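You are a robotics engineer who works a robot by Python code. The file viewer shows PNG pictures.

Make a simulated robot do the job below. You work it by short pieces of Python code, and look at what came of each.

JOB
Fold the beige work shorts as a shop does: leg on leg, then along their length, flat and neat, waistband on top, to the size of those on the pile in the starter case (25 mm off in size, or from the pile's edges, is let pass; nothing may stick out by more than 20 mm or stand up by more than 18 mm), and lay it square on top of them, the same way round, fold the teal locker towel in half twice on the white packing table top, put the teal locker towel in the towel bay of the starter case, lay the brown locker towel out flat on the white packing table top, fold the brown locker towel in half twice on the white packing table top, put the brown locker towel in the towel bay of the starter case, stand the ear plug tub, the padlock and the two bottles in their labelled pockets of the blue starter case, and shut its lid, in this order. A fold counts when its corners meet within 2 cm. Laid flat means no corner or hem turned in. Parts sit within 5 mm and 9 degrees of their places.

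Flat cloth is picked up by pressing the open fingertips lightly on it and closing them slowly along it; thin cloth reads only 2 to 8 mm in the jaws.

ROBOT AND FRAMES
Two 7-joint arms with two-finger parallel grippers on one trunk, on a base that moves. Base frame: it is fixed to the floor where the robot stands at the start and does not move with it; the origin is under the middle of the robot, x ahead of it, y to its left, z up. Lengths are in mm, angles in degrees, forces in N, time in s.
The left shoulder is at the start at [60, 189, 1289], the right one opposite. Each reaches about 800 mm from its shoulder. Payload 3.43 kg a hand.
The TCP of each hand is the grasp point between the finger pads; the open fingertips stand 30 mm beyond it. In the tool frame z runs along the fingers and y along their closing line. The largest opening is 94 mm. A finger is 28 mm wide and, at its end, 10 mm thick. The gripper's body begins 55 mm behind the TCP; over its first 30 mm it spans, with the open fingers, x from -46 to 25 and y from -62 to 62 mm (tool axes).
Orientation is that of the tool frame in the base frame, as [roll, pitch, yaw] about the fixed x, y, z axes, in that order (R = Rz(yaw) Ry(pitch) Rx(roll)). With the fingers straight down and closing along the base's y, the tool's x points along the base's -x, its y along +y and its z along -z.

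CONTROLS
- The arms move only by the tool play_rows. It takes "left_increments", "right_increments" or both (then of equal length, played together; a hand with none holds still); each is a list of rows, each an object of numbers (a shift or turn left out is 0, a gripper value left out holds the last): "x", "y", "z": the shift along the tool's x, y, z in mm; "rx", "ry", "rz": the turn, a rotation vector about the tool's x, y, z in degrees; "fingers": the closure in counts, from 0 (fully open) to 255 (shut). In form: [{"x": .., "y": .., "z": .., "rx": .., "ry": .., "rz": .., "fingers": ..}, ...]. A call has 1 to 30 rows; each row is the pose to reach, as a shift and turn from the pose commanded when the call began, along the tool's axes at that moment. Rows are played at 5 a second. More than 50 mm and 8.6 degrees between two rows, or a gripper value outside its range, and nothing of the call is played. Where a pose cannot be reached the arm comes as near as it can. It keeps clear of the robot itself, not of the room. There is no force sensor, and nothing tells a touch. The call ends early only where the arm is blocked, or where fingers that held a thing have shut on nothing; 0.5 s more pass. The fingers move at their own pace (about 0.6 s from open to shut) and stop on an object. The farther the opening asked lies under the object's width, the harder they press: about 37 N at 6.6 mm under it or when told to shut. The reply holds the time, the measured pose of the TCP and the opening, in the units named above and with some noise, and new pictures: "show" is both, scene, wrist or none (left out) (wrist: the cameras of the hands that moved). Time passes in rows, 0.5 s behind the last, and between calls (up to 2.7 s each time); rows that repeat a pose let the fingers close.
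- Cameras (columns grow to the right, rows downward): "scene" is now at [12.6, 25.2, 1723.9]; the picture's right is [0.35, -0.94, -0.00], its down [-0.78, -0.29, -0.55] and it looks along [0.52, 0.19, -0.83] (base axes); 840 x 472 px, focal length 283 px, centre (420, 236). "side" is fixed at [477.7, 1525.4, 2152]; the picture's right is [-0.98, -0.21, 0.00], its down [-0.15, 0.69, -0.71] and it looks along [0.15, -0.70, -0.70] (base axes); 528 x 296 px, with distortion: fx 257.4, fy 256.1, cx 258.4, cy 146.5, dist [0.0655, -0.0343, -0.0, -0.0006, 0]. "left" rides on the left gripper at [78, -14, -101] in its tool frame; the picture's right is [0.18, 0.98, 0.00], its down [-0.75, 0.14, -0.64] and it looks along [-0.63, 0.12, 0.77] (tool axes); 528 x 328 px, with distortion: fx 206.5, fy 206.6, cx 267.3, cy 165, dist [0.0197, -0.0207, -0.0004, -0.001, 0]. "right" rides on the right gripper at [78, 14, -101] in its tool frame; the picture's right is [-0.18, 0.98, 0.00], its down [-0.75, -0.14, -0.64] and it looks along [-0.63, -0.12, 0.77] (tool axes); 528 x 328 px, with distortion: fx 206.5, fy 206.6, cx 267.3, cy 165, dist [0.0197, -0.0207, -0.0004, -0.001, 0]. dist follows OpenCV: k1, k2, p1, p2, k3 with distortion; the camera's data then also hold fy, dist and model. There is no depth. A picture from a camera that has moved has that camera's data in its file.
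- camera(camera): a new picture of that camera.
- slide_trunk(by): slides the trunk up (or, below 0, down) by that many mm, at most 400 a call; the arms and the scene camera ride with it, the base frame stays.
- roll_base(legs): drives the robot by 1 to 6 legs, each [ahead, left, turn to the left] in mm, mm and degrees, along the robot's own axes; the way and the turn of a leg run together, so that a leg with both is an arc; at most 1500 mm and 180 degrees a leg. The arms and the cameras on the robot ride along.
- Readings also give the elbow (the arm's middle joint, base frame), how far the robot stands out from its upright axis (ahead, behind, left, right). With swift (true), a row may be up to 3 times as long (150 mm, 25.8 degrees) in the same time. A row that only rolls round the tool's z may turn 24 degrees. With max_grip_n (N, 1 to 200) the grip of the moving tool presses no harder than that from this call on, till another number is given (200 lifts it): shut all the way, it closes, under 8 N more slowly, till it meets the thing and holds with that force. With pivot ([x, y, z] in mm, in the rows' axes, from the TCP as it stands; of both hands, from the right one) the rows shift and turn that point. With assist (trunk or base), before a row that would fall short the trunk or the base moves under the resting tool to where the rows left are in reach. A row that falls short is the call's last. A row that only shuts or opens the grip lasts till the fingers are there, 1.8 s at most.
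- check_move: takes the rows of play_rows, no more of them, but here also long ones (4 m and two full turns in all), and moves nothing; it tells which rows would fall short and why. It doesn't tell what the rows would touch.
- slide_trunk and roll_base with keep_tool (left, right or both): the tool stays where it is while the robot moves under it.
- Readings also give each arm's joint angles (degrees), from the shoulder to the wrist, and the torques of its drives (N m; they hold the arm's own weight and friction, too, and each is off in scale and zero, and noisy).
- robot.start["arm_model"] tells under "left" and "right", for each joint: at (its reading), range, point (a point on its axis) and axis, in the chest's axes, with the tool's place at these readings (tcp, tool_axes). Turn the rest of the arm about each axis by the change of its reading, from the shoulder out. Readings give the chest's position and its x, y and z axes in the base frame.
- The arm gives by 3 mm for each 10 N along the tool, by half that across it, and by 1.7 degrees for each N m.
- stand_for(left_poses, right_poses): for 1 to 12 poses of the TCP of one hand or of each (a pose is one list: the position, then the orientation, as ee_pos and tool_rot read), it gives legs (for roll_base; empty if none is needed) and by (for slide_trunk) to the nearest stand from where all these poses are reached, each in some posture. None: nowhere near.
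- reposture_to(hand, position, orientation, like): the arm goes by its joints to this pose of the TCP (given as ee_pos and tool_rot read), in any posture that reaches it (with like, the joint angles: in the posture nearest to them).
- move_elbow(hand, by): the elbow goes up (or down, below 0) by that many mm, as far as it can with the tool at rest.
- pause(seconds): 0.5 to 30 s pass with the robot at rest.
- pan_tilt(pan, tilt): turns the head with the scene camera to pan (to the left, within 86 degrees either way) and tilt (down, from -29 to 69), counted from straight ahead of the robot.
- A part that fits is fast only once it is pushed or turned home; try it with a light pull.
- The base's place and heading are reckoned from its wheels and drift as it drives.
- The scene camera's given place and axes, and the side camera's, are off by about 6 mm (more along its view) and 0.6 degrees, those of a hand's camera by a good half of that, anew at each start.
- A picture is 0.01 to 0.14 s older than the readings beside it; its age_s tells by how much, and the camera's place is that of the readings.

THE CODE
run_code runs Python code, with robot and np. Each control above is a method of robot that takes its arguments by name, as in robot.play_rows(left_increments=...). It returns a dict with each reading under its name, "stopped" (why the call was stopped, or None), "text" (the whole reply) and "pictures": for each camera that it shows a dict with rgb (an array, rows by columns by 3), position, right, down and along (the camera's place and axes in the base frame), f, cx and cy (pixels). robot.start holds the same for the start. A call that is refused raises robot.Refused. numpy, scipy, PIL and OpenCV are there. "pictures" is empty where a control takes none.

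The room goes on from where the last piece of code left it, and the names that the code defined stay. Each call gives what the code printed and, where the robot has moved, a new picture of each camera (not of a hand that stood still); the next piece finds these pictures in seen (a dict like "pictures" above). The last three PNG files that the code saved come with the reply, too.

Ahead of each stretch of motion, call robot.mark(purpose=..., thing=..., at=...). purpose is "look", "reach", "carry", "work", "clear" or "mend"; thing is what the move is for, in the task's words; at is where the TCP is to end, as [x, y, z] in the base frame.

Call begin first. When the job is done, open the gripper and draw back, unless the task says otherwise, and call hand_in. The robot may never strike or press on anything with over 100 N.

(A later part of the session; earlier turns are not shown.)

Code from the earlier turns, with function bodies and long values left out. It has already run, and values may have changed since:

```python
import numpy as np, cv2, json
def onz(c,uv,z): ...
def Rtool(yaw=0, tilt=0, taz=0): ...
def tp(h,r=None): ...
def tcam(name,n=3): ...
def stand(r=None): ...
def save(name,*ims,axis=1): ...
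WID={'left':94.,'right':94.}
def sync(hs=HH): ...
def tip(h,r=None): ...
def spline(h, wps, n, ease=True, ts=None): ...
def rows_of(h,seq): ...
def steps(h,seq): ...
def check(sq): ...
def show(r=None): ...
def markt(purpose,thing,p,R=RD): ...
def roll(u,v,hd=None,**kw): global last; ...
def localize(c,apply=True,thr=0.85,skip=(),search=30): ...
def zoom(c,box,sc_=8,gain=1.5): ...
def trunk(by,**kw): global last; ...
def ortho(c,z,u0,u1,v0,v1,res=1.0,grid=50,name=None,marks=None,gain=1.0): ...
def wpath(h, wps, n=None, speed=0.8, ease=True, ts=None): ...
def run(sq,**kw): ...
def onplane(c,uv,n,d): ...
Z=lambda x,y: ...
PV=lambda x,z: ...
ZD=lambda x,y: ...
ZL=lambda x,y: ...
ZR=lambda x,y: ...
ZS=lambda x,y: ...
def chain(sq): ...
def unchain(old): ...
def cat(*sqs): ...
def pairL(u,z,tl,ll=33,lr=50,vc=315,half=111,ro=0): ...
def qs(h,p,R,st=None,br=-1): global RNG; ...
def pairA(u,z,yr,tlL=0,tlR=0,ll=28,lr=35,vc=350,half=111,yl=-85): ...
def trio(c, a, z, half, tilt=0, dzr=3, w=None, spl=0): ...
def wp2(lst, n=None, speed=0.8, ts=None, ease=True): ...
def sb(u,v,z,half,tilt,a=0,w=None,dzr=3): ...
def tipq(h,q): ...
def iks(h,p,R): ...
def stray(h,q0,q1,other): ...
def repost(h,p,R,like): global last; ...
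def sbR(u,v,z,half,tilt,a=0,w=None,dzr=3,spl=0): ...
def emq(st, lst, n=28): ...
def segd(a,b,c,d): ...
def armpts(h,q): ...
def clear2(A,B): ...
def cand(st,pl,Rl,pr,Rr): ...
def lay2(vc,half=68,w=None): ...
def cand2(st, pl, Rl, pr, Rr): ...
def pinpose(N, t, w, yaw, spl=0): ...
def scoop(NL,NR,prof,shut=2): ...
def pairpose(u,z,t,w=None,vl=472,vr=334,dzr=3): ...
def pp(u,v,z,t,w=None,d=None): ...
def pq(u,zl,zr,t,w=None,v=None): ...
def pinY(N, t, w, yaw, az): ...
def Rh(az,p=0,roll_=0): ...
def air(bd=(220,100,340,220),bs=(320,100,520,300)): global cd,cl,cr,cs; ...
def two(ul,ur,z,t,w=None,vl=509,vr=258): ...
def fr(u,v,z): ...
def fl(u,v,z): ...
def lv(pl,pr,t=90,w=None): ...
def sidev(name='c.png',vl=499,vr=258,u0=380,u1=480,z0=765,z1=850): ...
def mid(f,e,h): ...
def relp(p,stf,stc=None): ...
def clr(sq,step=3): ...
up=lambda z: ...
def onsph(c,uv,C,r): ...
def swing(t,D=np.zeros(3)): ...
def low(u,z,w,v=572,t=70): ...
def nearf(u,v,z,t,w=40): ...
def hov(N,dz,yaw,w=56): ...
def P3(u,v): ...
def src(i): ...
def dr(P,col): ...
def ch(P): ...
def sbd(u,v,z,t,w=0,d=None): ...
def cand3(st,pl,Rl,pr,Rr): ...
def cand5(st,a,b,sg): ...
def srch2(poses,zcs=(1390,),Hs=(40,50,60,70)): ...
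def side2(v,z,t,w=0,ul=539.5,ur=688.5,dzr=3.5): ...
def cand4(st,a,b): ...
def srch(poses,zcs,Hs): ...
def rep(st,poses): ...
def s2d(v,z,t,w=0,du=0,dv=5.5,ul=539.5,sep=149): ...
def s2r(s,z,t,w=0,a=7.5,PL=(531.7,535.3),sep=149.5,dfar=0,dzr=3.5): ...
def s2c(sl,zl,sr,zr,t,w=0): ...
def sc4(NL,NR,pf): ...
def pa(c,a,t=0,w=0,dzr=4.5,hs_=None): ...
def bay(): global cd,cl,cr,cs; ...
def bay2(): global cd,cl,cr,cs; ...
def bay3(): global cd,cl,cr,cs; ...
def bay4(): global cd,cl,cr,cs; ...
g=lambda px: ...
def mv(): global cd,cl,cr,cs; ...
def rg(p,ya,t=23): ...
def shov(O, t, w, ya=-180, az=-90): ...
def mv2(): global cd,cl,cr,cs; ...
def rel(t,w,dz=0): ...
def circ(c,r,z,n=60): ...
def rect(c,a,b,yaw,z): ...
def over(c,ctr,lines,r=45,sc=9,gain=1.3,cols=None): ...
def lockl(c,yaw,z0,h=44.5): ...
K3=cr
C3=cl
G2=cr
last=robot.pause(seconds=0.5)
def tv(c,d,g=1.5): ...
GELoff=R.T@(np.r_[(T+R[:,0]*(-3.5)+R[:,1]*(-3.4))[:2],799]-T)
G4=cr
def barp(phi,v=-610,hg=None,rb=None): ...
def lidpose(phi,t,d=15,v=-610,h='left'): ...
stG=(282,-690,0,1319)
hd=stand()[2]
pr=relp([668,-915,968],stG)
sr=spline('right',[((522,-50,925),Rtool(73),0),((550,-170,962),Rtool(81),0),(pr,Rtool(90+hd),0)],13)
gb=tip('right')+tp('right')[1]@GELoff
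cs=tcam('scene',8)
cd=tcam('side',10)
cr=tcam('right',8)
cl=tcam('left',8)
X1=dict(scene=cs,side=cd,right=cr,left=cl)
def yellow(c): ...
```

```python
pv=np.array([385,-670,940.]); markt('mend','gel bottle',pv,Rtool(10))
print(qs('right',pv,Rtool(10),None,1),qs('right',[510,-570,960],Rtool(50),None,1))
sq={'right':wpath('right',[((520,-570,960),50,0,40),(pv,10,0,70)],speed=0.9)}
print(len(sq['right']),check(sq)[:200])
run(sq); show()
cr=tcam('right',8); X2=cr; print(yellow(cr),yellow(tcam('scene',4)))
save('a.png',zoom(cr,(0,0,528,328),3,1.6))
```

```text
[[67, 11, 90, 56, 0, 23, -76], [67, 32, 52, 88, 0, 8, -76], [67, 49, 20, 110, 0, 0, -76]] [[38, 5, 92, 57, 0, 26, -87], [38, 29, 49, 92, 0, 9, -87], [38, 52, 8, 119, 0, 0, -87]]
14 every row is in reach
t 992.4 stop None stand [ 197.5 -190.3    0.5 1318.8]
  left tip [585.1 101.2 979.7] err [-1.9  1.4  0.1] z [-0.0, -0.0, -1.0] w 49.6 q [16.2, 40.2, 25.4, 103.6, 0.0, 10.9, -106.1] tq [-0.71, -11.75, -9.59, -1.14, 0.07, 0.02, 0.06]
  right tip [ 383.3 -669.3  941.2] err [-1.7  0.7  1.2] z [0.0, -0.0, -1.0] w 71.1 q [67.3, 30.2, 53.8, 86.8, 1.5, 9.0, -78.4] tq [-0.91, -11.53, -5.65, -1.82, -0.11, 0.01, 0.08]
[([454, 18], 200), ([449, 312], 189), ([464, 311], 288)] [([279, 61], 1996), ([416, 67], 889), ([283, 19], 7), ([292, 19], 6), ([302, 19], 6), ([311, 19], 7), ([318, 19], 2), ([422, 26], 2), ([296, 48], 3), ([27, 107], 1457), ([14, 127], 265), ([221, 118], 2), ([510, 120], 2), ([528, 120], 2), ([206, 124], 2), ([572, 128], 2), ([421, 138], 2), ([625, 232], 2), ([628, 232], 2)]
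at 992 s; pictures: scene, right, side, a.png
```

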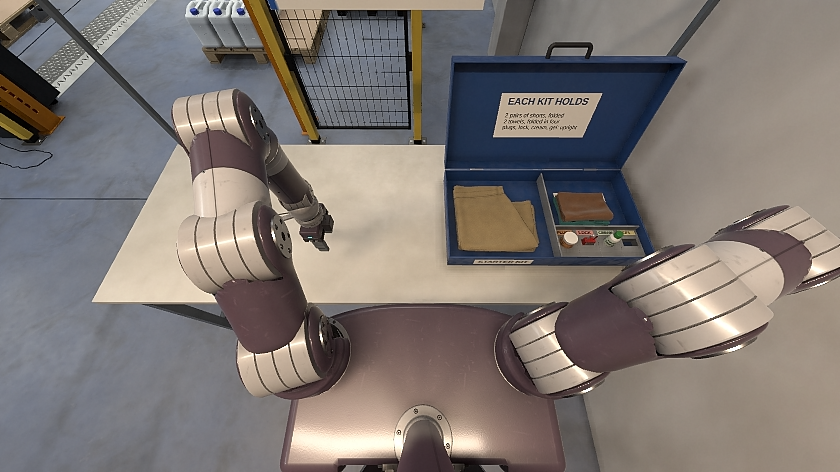

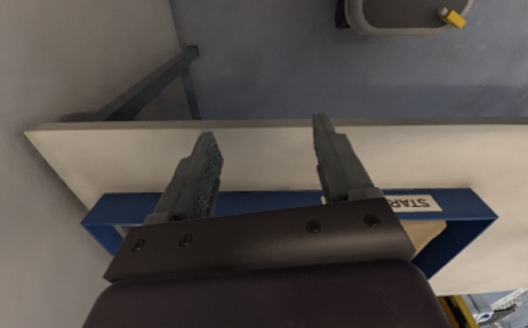

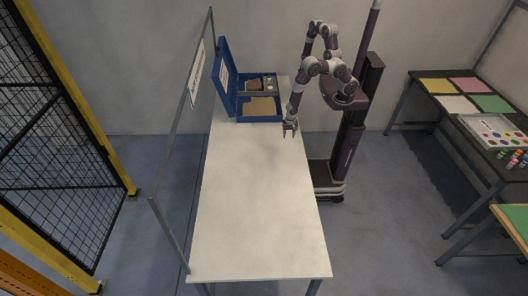

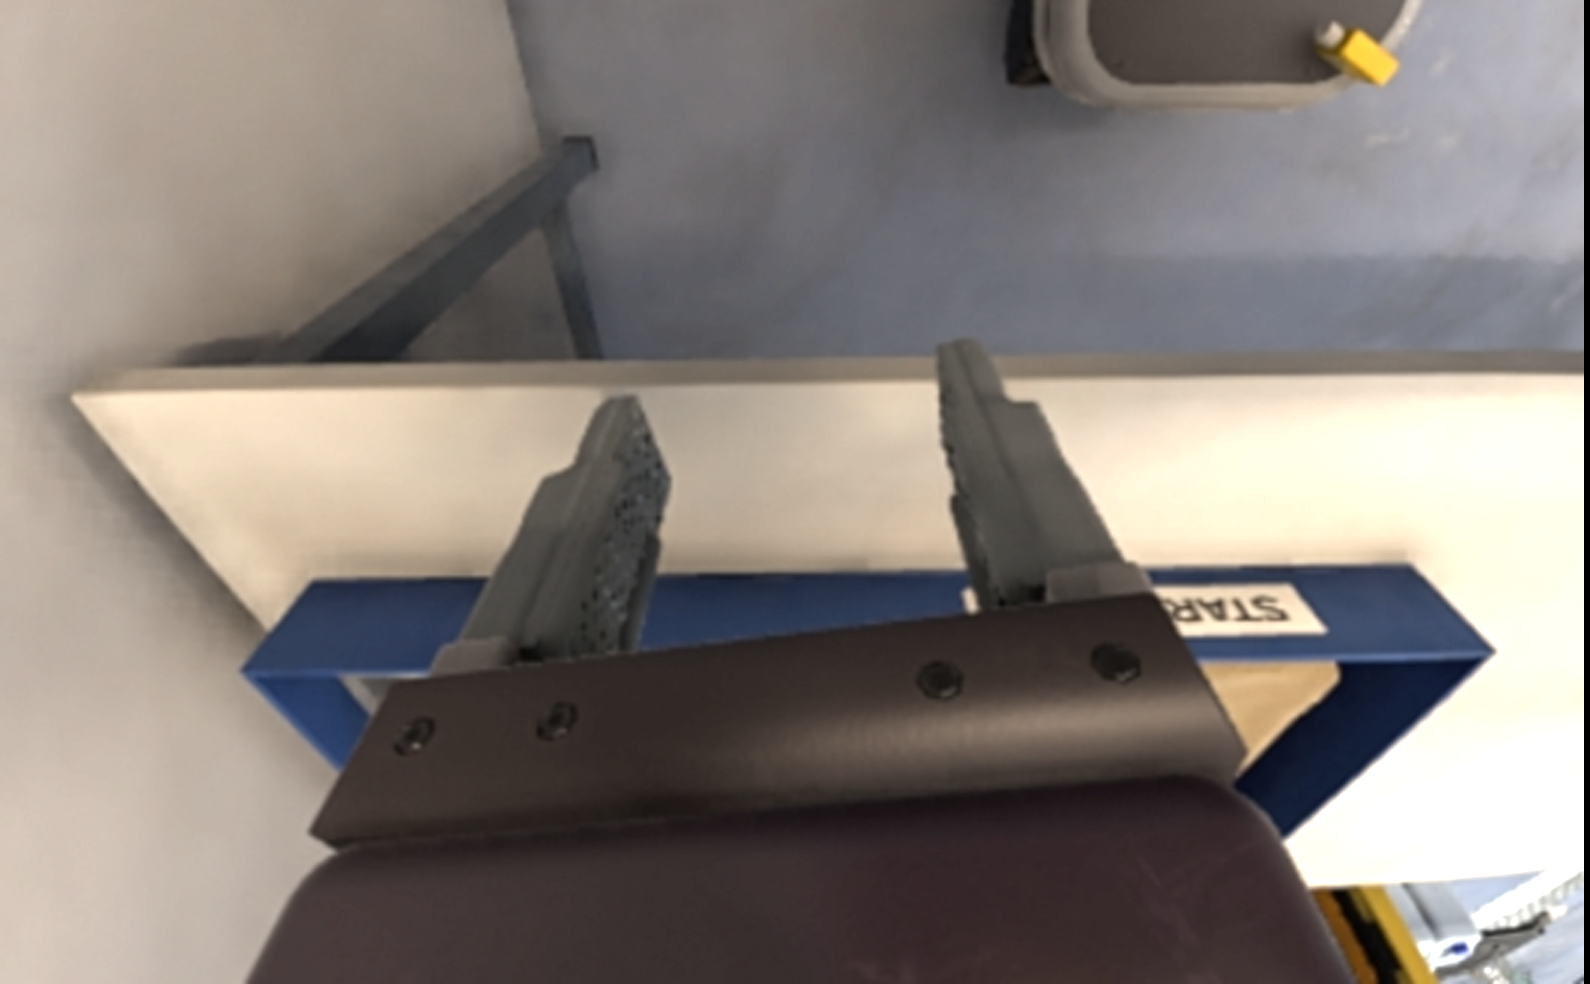

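```python
print(cr['position'],stand())
for z in(0,200,250,300,350): print(z,'bottle',onz(cr,(454,18),z),'cap',onz(cr,(444,12),z),'foot',onz(cr,(463,24),z),'front edge',onz(cr,(400,27),z),'right edge',onz(cr,(363,10),z))
save('a.png',zoom(cr,(400,0,500,50),16,1.6))
cd=tcam('side',10); cl=tcam('left',8)
st=stand()
ims=[]
for c in(cd,cl,X1['right'],cr):
    ims.append(ortho(c,280,st[0]-330,st[0]+330,st[1]-300,st[1]+300,1.3,100,gain=1.8))
save('b.png',*ims)
```

```text
[ 302.9 -667.6 1071. ] [ 197.5 -190.3    0.5 1318.8]
0 bottle [392.8 127.2   0. ] cap [372.7  72.4   0. ] foot [413.6 179.5   0. ] front edge [429.3 -95.6   0. ] right edge [ 369.2 -273.2    0. ]
200 bottle [376.  -21.3 200. ] cap [359.7 -65.8 200. ] foot [392.9  21.3 200. ] front edge [ 405.7 -202.4  200. ] right edge [ 356.9 -346.9  200. ]
250 bottle [371.8 -58.4 250. ] cap [ 356.4 -100.4  250. ] foot [387.7 -18.3 250. ] front edge [ 399.8 -229.1  250. ] right edge [ 353.8 -365.3  250. ]
300 bottle [367.6 -95.5 300. ] cap [ 353.2 -134.9  300. ] foot [382.6 -57.8 300. ] front edge [ 393.9 -255.8  300. ] right edge [ 350.7 -383.7  300. ]
350 bottle [ 363.4 -132.6  350. ] cap [ 349.9 -169.5  350. ] foot [377.4 -97.4 350. ] front edge [ 388.  -282.5  350. ] right edge [ 347.6 -402.1  350. ]
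at 992 s; pictures: a.png, b.png
```

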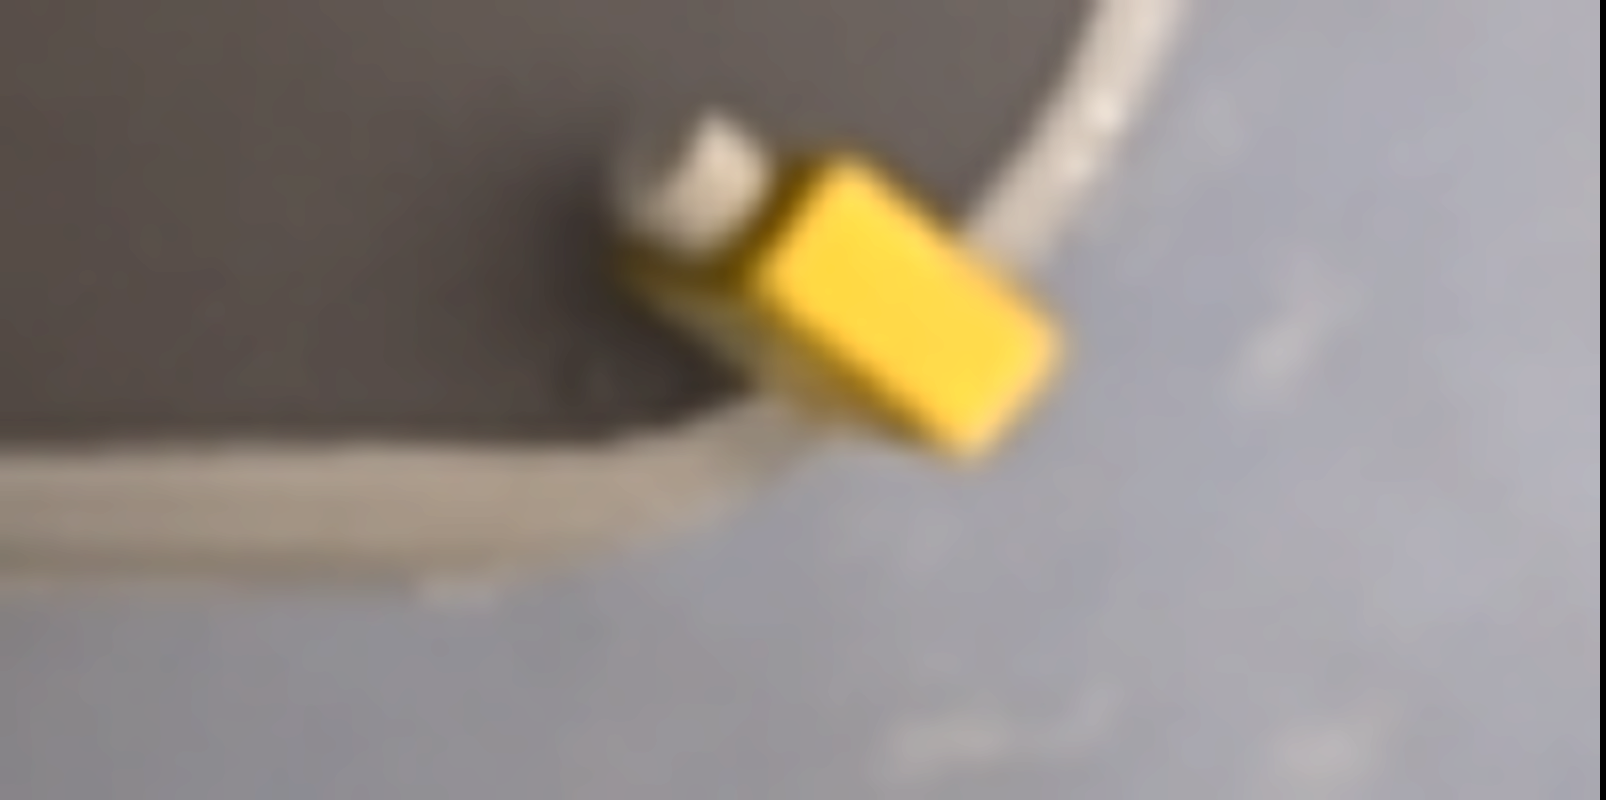

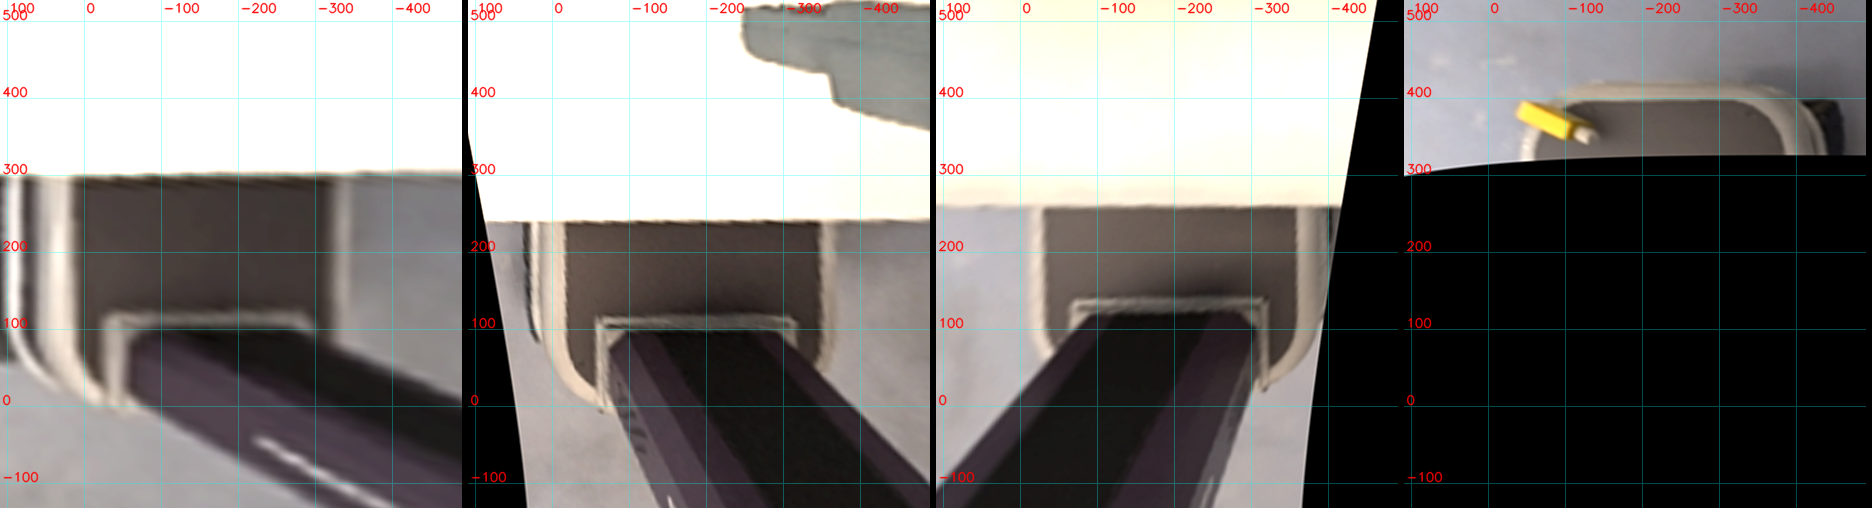

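```python
cr=tcam('right',16); cl=tcam('left',16)
save('a.png',zoom(cr,(150,100,240,225),7,2.6),zoom(cr,(295,100,385,225),7,2.6))
save('b.png',zoom(G4,(205,70,335,220),6,2.4),zoom(G2,(195,70,345,220),6,2.4))
save('c.png',zoom(C3,(195,70,345,225),6,2.2),zoom(K3,(195,70,345,225),6,2.2))
```

```text
at 992 s; pictures: a.png, b.png, c.png
```

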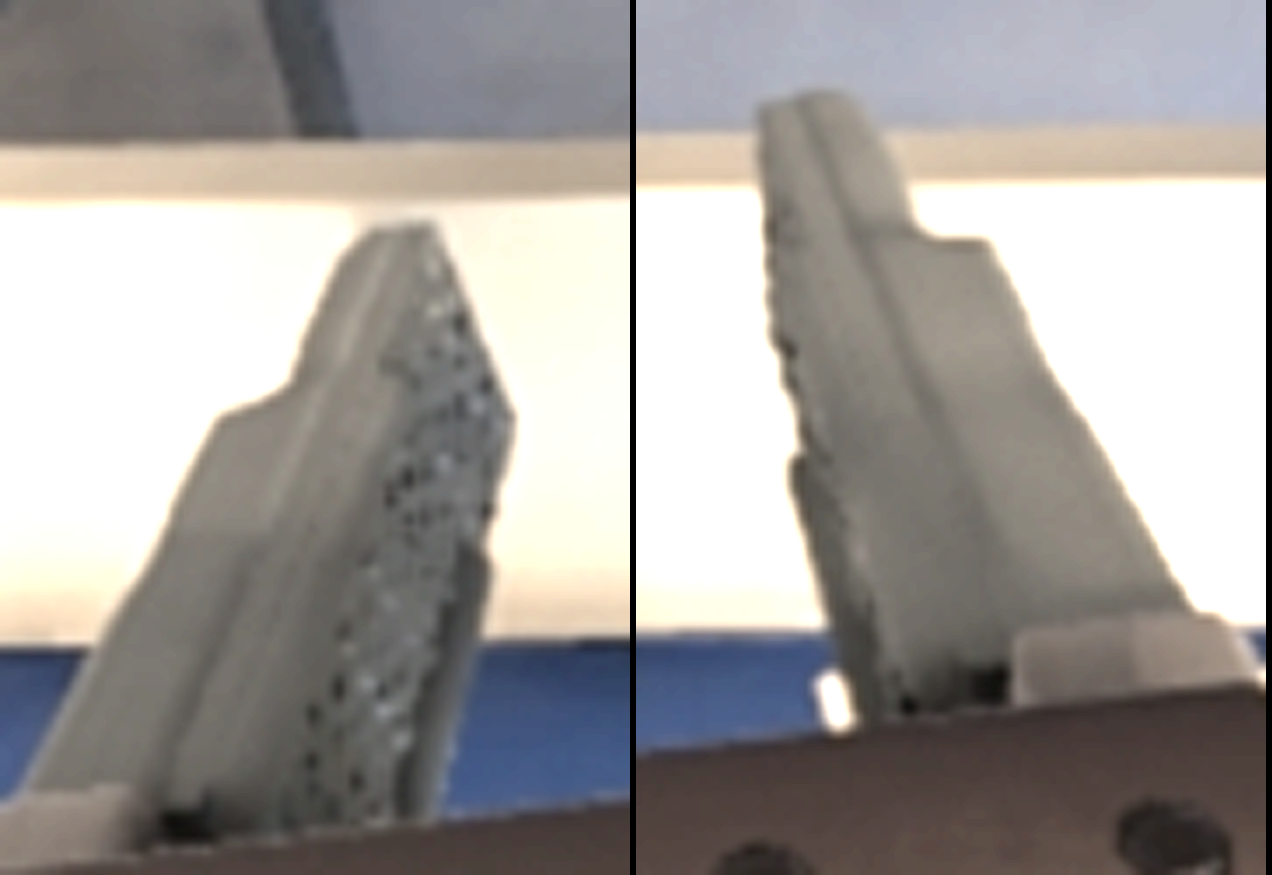

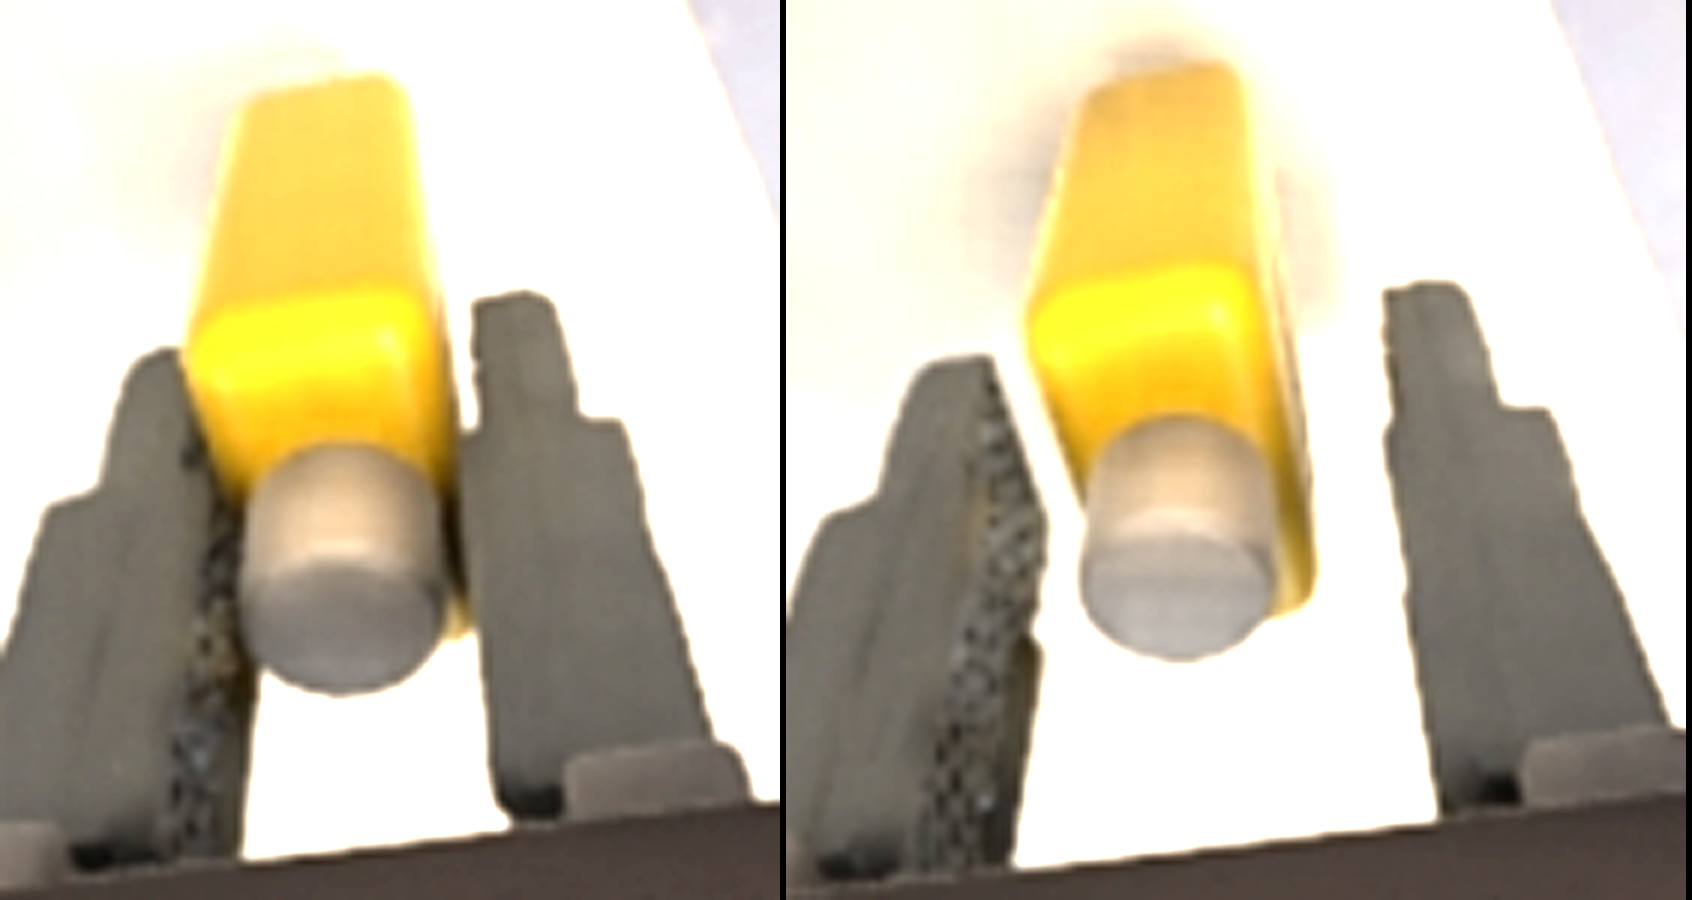

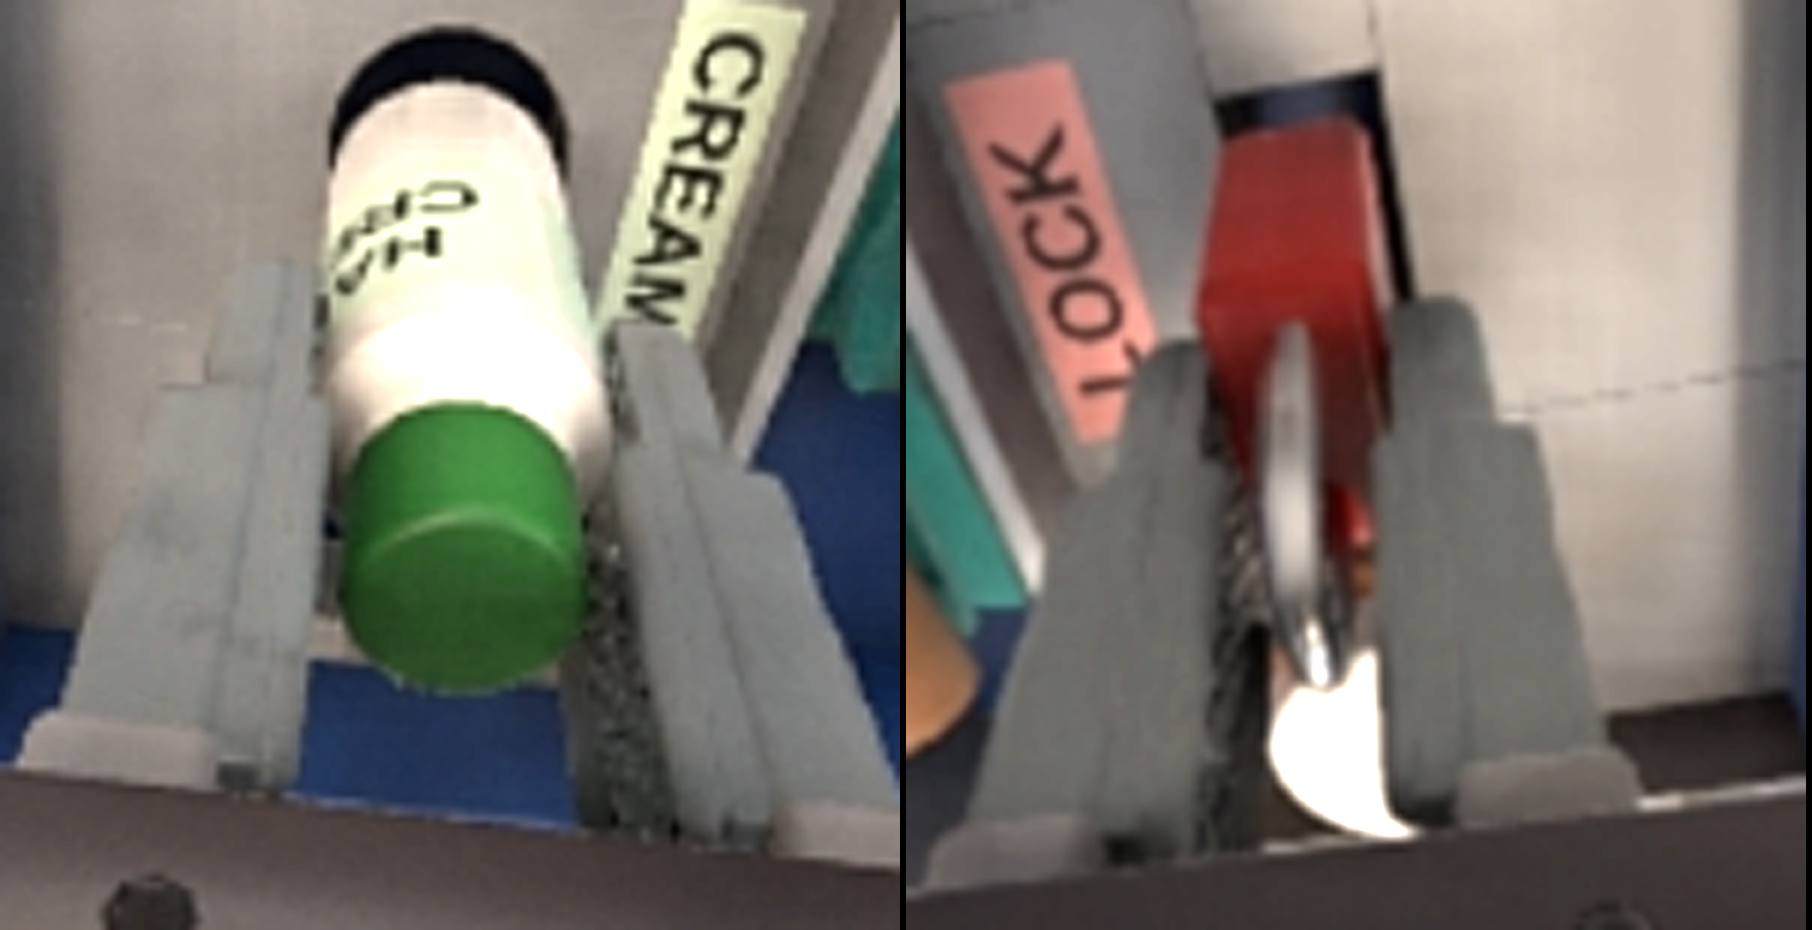

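```python
st=stand(); print(st)
print('dark table legs',onz(cd,(386,134),0),onz(cd,(437,263),0),'top corner',onz(cd,(408,71),740),onz(cd,(478,180),740))
save('a.png',zoom(cd,(290,40,528,296),4,1.7))
B0=np.array([368,-85,283.])
for H in(1000,900,800):
    s_=(st[0],st[1],st[2],H)
    for nm,R in[('vert',Rtool(68)),('vert180',Rtool(-112))]:
        print(H,nm,qs('left',B0+[0,0,-5],R,s_,-1))
def chk(h,p,R,w=60):
    return robot.check_move(**{h+'_increments':rows_of(h,[(np.array(p,float),R,w)])})['text']
for z in(400,330,300,280):
    print(z,chk('left',[368,-85,z],Rtool(-112)))
```

```text
[ 197.5 -190.3    0.5 1318.8]
dark table legs [-811.6 -977.7    0. ] [-633.3  567.6    0. ] top corner [ -855.8 -1173.7   740. ] [-686.8  305.3  740. ]
1000 vert [[-37, 117, 28, 55, 0, -20, 104], [-37, 129, 1, 75, 0, -25, 104], [-37, 140, -22, 87, 0, -25, 104]]
1000 vert180 [[-37, 117, 28, 55, 0, -20, -76], [-37, 129, 1, 75, 0, -25, -76], [-37, 140, -22, 87, 0, -25, -76]]
900 vert [[-37, 117, -9, 110, 0, -38, 104], [-37, 120, -15, 113, 0, -38, 104], [-37, 123, -21, 116, 0, -38, 104]]
900 vert180 [[-37, 117, -9, 110, 0, -38, -76], [-37, 120, -15, 113, 0, -38, -76], [-37, 123, -21, 116, 0, -38, -76]]
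800 vert [[-37, 44, 91, 65, 0, -19, 104], [-37, 52, 76, 77, 0, -26, 104], [-37, 61, 62, 89, 0, -32, 104]]
800 vert180 [[-37, 44, 91, 65, 0, -19, -76], [-37, 52, 76, 77, 0, -26, -76], [-37, 61, 62, 89, 0, -32, -76]]
400 left hand would fall short: row 1 (row 1: the arm would meet the robot's body; short by 212.0 mm and 7.0 degrees; the last pose is in reach with the trunk moved by -250.0 mm; with assist the robot looks for a place from which the rows are in reach)
330 left hand would fall short: row 1 (row 1: the arm would meet the robot's body; short by 284.0 mm and 8.0 degrees; the last pose is in reach with the trunk moved by -350.0 mm; with assist the robot looks for a place from which the rows are in reach)
300 left hand would fall short: row 1 (row 1: the arm would meet the robot's body; short by 307.0 mm and 9.0 degrees; the last pose is in reach with the trunk moved by -350.0 mm; with assist the robot looks for a place from which the rows are in reach)
280 left hand would fall short: row 1 (row 1: the arm would meet the robot's body; short by 331.0 mm and 9.0 degrees; the last pose is in reach with the trunk moved by -400.0 mm; with assist the robot looks for a place from which the rows are in reach)
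at 992 s; pictures: scene, side, a.png
```

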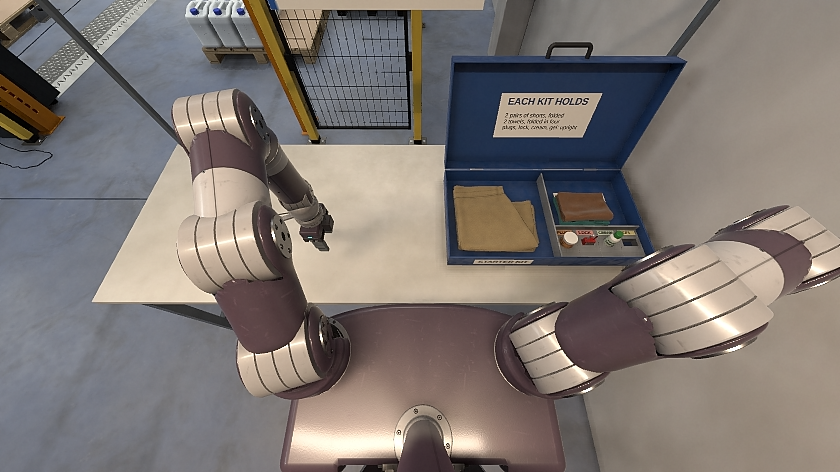

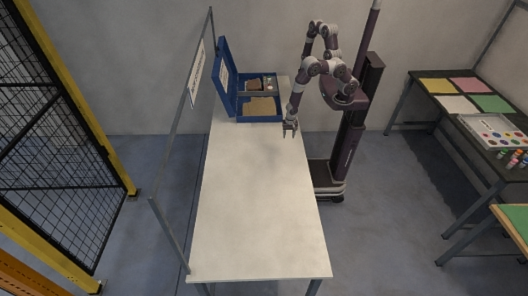

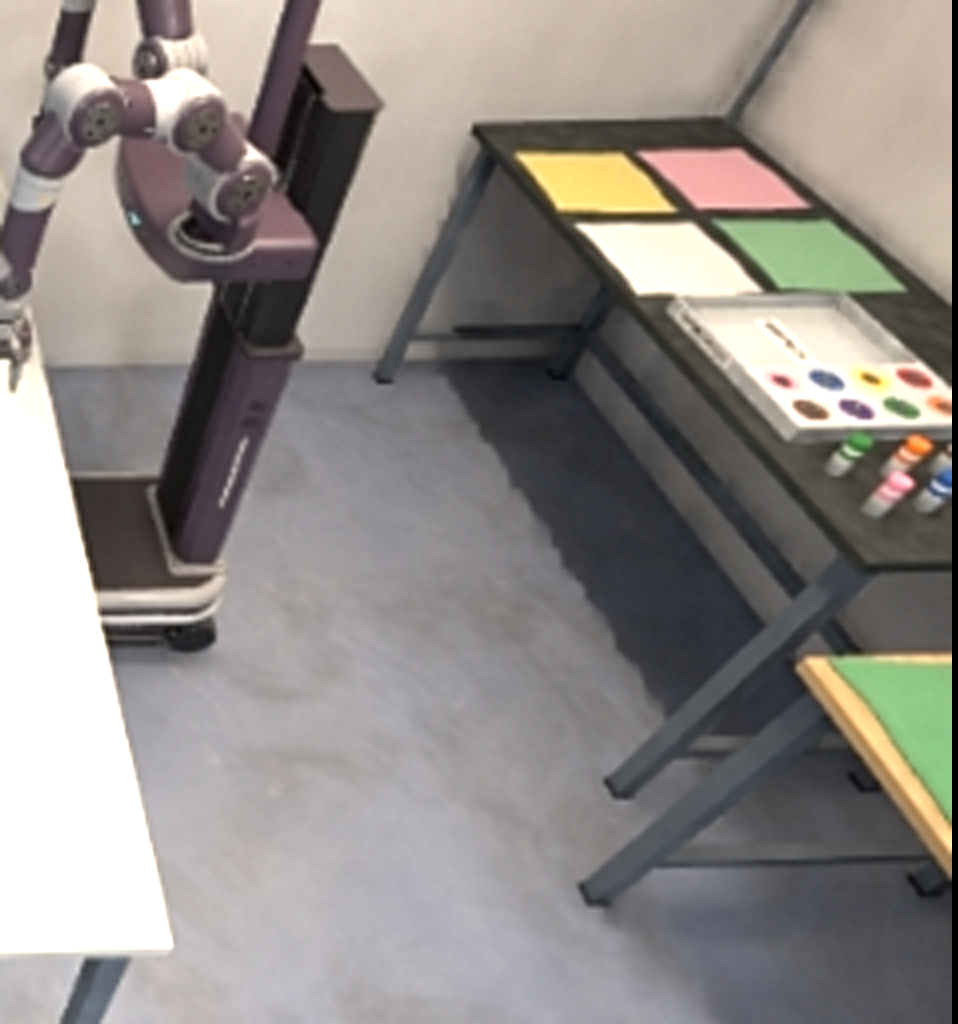

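```python
st=stand(); markt('mend','gel bottle',(98,-85,280),Rtool(-112))
roll(st[0]-270,st[1],st[2]); show()
cr=tcam('right',8); cd=tcam('side',8); cl=tcam('left',8); X3=dict(right=cr,side=cd,left=cl)
print(yellow(cr),yellow(cl))
st=stand()
save('a.png',*[ortho(c,283,st[0]+50,st[0]+280,st[1]-20,st[1]+220,0.4,50,gain=1.6) for c in(cr,cl,cd)])
```

```text
t 994.4 stop None stand [ -79.5 -191.2    0.4 1318.7]
  left tip [315.8  99.5 978.9] err [0. 0. 0.] z [-0.0, -0.0, -1.0] w 49.6 q [16.2, 40.2, 25.4, 103.6, 0.0, 10.8, -106.1] tq [-0.12, -12.42, -9.79, -1.31, -0.03, 0.1, 0.08]
  right tip [ 113.3 -670.   940.5] err [0. 0. 0.] z [0.0, -0.0, -1.0] w 71.1 q [67.1, 30.2, 53.8, 86.8, 0.6, 9.0, -77.3] tq [-0.36, -11.22, -6.13, -2.15, -0.17, 0.22, 0.06]
[([453, 19], 187)] [([195, 61], 194)]
at 994 s; pictures: scene, right, left, side, a.png
```

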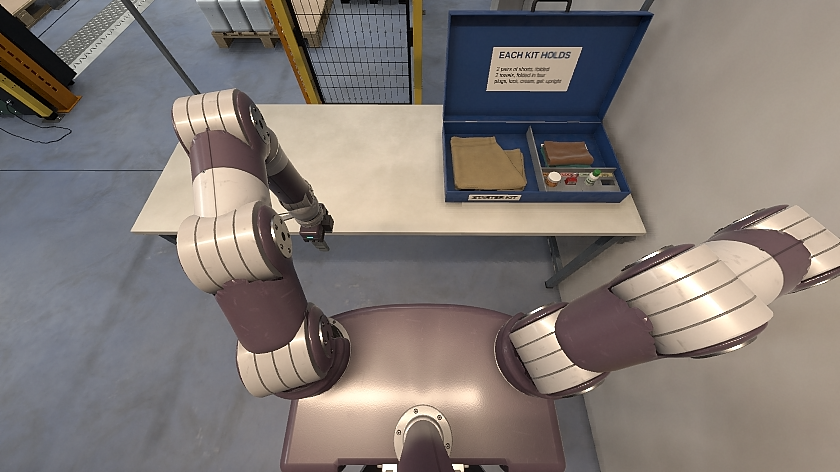

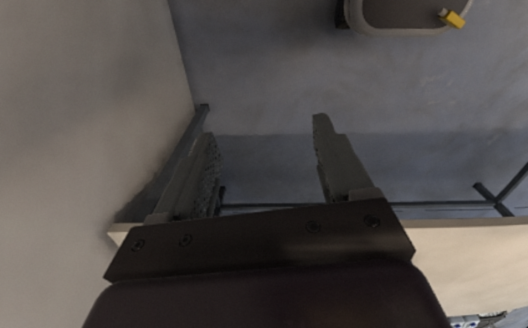

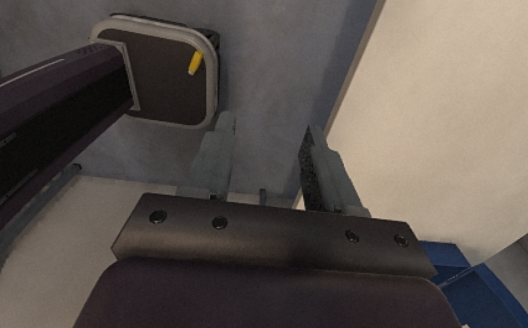

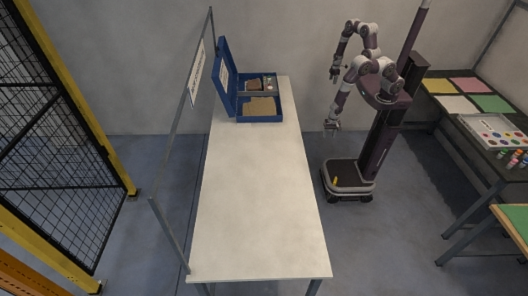

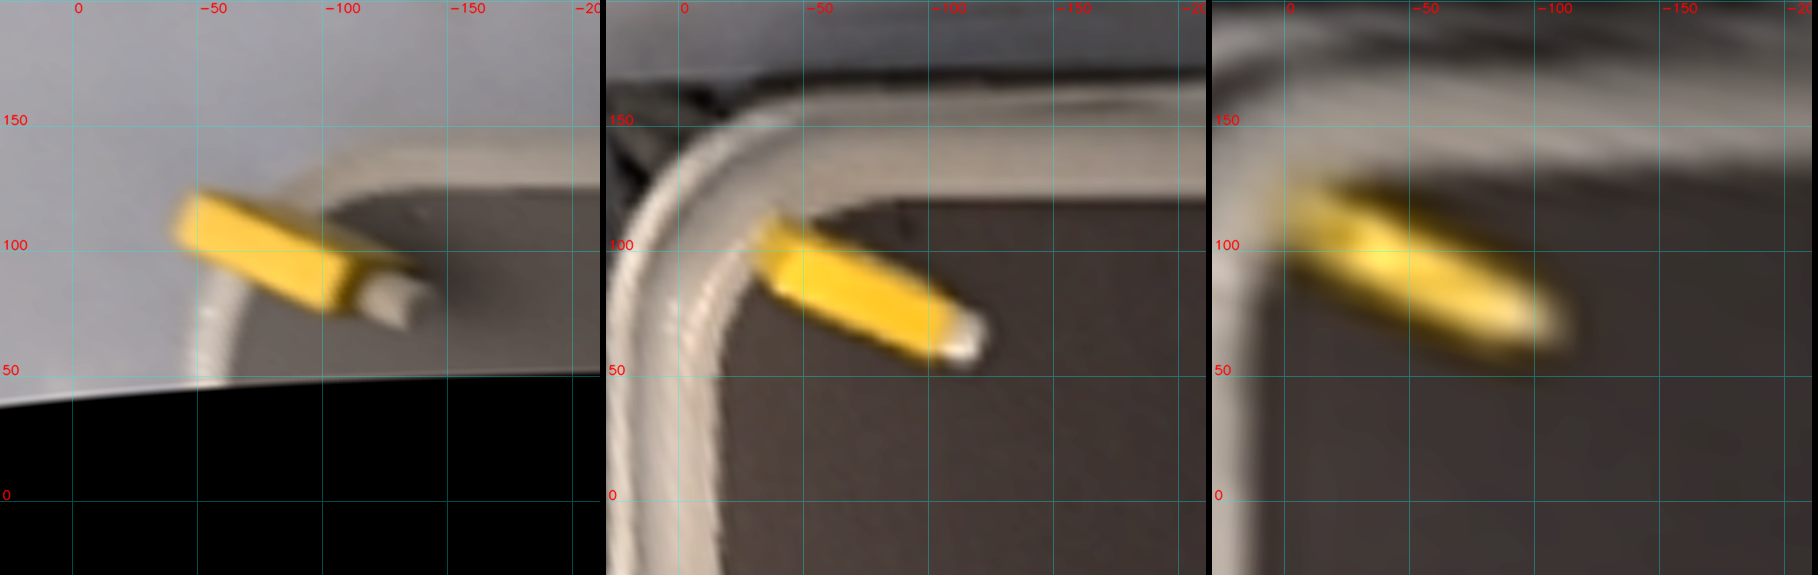

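```python
for z in(330,266,250):
    print(z,chk('left',[88,-80,z],Rtool(-114),50))
for H in(919,880):
    s_=(st[0],st[1],st[2],H)
    for p in([316,100,H-340],[250,20,500],[140,-60,380],[90,-76,330],[90,-76,255]):
        print(H,p,qs('left',p,Rtool(-114),s_,-1),qs('left',p,Rtool(-114),s_,1))
```

```text
330 left hand would fall short: row 1 (row 1: the arm would meet the robot's body; short by 272.0 mm and 9.0 degrees; the last pose is in reach with the trunk moved by -350.0 mm; with assist the robot looks for a place from which the rows are in reach)
266 left hand would fall short: row 1 (row 1: the arm would meet the robot's body; short by 337.0 mm and 11.0 degrees; the last pose is in reach with the trunk moved by -400.0 mm; with assist the robot looks for a place from which the rows are in reach)
250 left hand would fall short: row 1 (row 1: the arm would meet the robot's body; short by 355.0 mm and 11.0 degrees; the last pose is in reach with the trunk moved by -400.0 mm; with assist the robot looks for a place from which the rows are in reach)
919 [316, 100, 579] None [[16, 8, 90, 48, 0, 34, -131], [16, 38, 32, 97, 0, 13, -131], [16, 67, -25, 129, 0, 9, -131]]
919 [250, 20, 500] [[4, 35, 59, 88, 0, -2, -119], [4, 58, 18, 116, 0, -12, -119], [4, 79, -21, 137, 0, -15, -119]] [[4, 14, 94, 58, 0, 13, -119], [4, 23, 78, 72, 0, 6, -119], [4, 32, 64, 85, 0, 0, -119]]
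919 [140, -60, 380] [[-20, 47, 92, 53, 0, -12, -94], [-20, 79, 32, 102, 0, -33, -94], [-20, 108, -23, 133, 0, -38, -94]] None
919 [90, -76, 330] None None
919 [90, -76, 255] [[-34, 123, -6, 98, 0, -35, -81], [-34, 129, -18, 104, 0, -35, -81], [-34, 132, -24, 107, 0, -34, -81]] None
880 [316, 100, 540] None [[16, 8, 90, 48, 0, 34, -131], [16, 38, 32, 97, 0, 13, -131], [16, 67, -25, 129, 0, 9, -131]]
880 [250, 20, 500] [[4, 32, 49, 100, 0, -1, -119], [4, 52, 15, 123, 0, -10, -119], [4, 73, -24, 143, 0, -11, -119]] [[4, 5, 91, 68, 0, 15, -119], [4, 17, 72, 83, 0, 7, -119], [4, 29, 54, 97, 0, 0, -119]]
880 [140, -60, 380] [[-20, 35, 93, 64, 0, -12, -94], [-20, 70, 35, 108, 0, -33, -94], [-20, 102, -24, 141, 0, -39, -94]] None
880 [90, -76, 330] [[-34, 52, 90, 58, 0, -20, -81], [-34, 55, 84, 63, 0, -23, -81], [-34, 58, 79, 68, 0, -25, -81]] None
880 [90, -76, 255] [[-34, 123, -18, 115, 0, -39, -81], [-34, 126, -24, 117, 0, -39, -81], [-34, 126, -24, 117, 0, -39, -81]] None
at 994 s; pictures: scene, side
```

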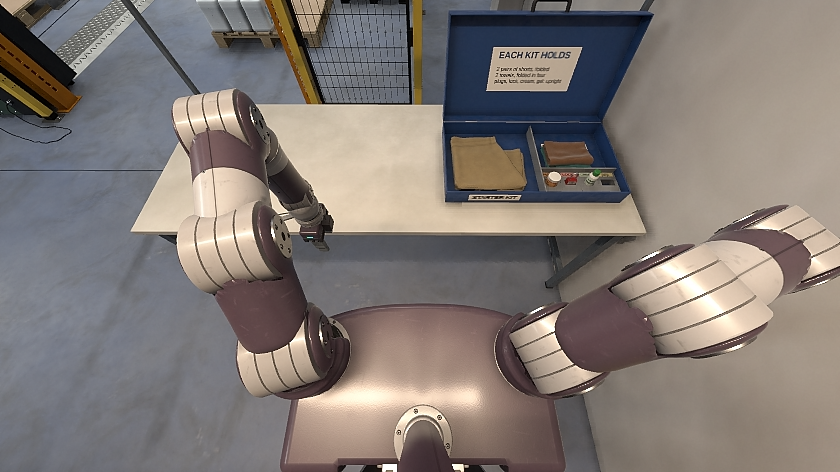

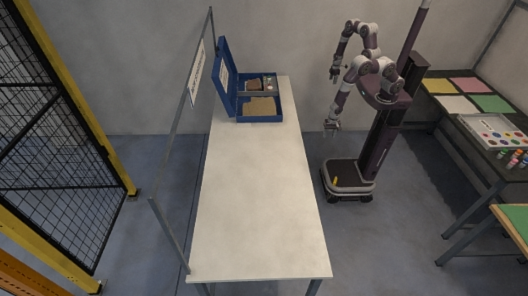

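```python
trunk(-400); show()
sq={'left':wpath('left',[((265,40,430),-100,0,56),((170,-40,365),-110,0,56),((93,-72,335),-114,0,56)],speed=0.8)}
print(len(sq['left']),check(sq))
sq2={'left':sq['left'][1::2]+[sq['left'][-1]]+[(np.array([90,-76,z]),Rtool(-114),56) for z in(310,290,266,250)]}
print(len(sq2['left']),check(sq2))
```

```text
t 999.9 stop None stand [ -79.5 -191.2    0.4  921.7]
  left tip [313.6 100.  580.4] err [0. 0. 0.] z [-0.0, -0.0, -1.0] w 49.6 q [16.2, 40.1, 26.5, 102.7, 0.0, 10.9, -106.2] tq [-0.24, -11.43, -9.37, -1.4, -0.03, -0.07, 0.08]
  right tip [ 110.9 -669.5  541.2] err [0. 0. 0.] z [0.0, -0.0, -1.0] w 71.1 q [67.1, 30.3, 54.5, 86.0, 0.5, 9.0, -77.2] tq [-0.69, -11.03, -6.43, -2.61, -0.19, 0.0, -0.01]
14 every row is in reach
12 every row is in reach
at 1000 s; pictures: scene, right, left, side
```

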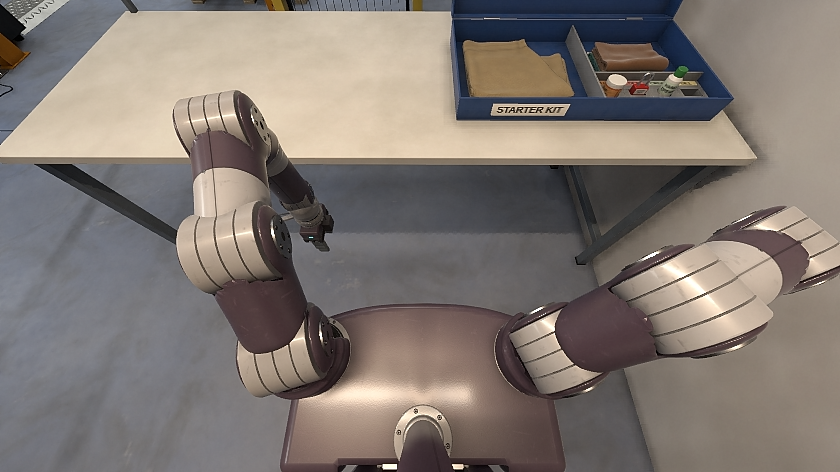

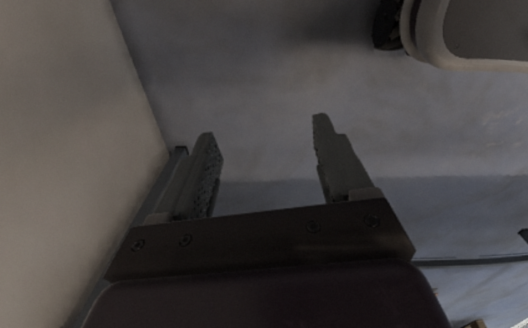

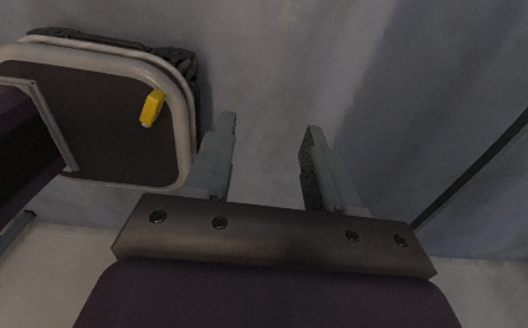

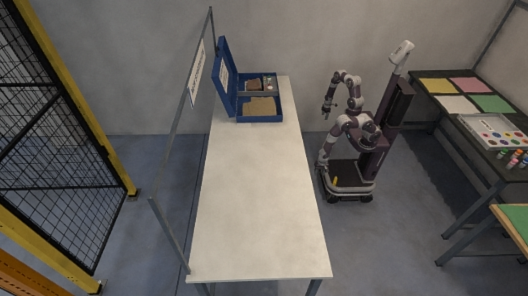

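```python
X4=tcam('left',8)
run(sq); show()
cl=tcam('left',10); X5=cl; print(cl['position'],X4['position'])
save('a.png',*[ortho(c,281,45,135,-130,-25,0.17,10,gain=1.7) for c in(X3['left'],X4,X5)])
```

```text
t 1003.8 stop None stand [ -79.5 -191.2    0.4  915.4]
  left tip [ 93.8 -71.5 334.1] err [ 0.8  0.5 -0.9] z [-0.0, 0.0, -1.0] w 55.8 q [-33.3, 77.1, 55.8, 79.0, 0.0, -31.8, -81.1] tq [-0.37, -8.26, -1.86, 2.5, 0.01, 0.06, 0.0]
  right tip [ 110.4 -669.5  540.7] err [-0.5  0.  -0.5] z [0.0, -0.0, -1.0] w 71.1 q [67.1, 30.7, 51.7, 88.9, 0.5, 8.5, -77.2] tq [-0.93, -11.25, -5.78, -2.12, -0.12, 0.12, 0.02]
[111.6   4.3 466.8] [298.1 176.5 712.6]
at 1004 s; pictures: scene, left, side, a.png
```

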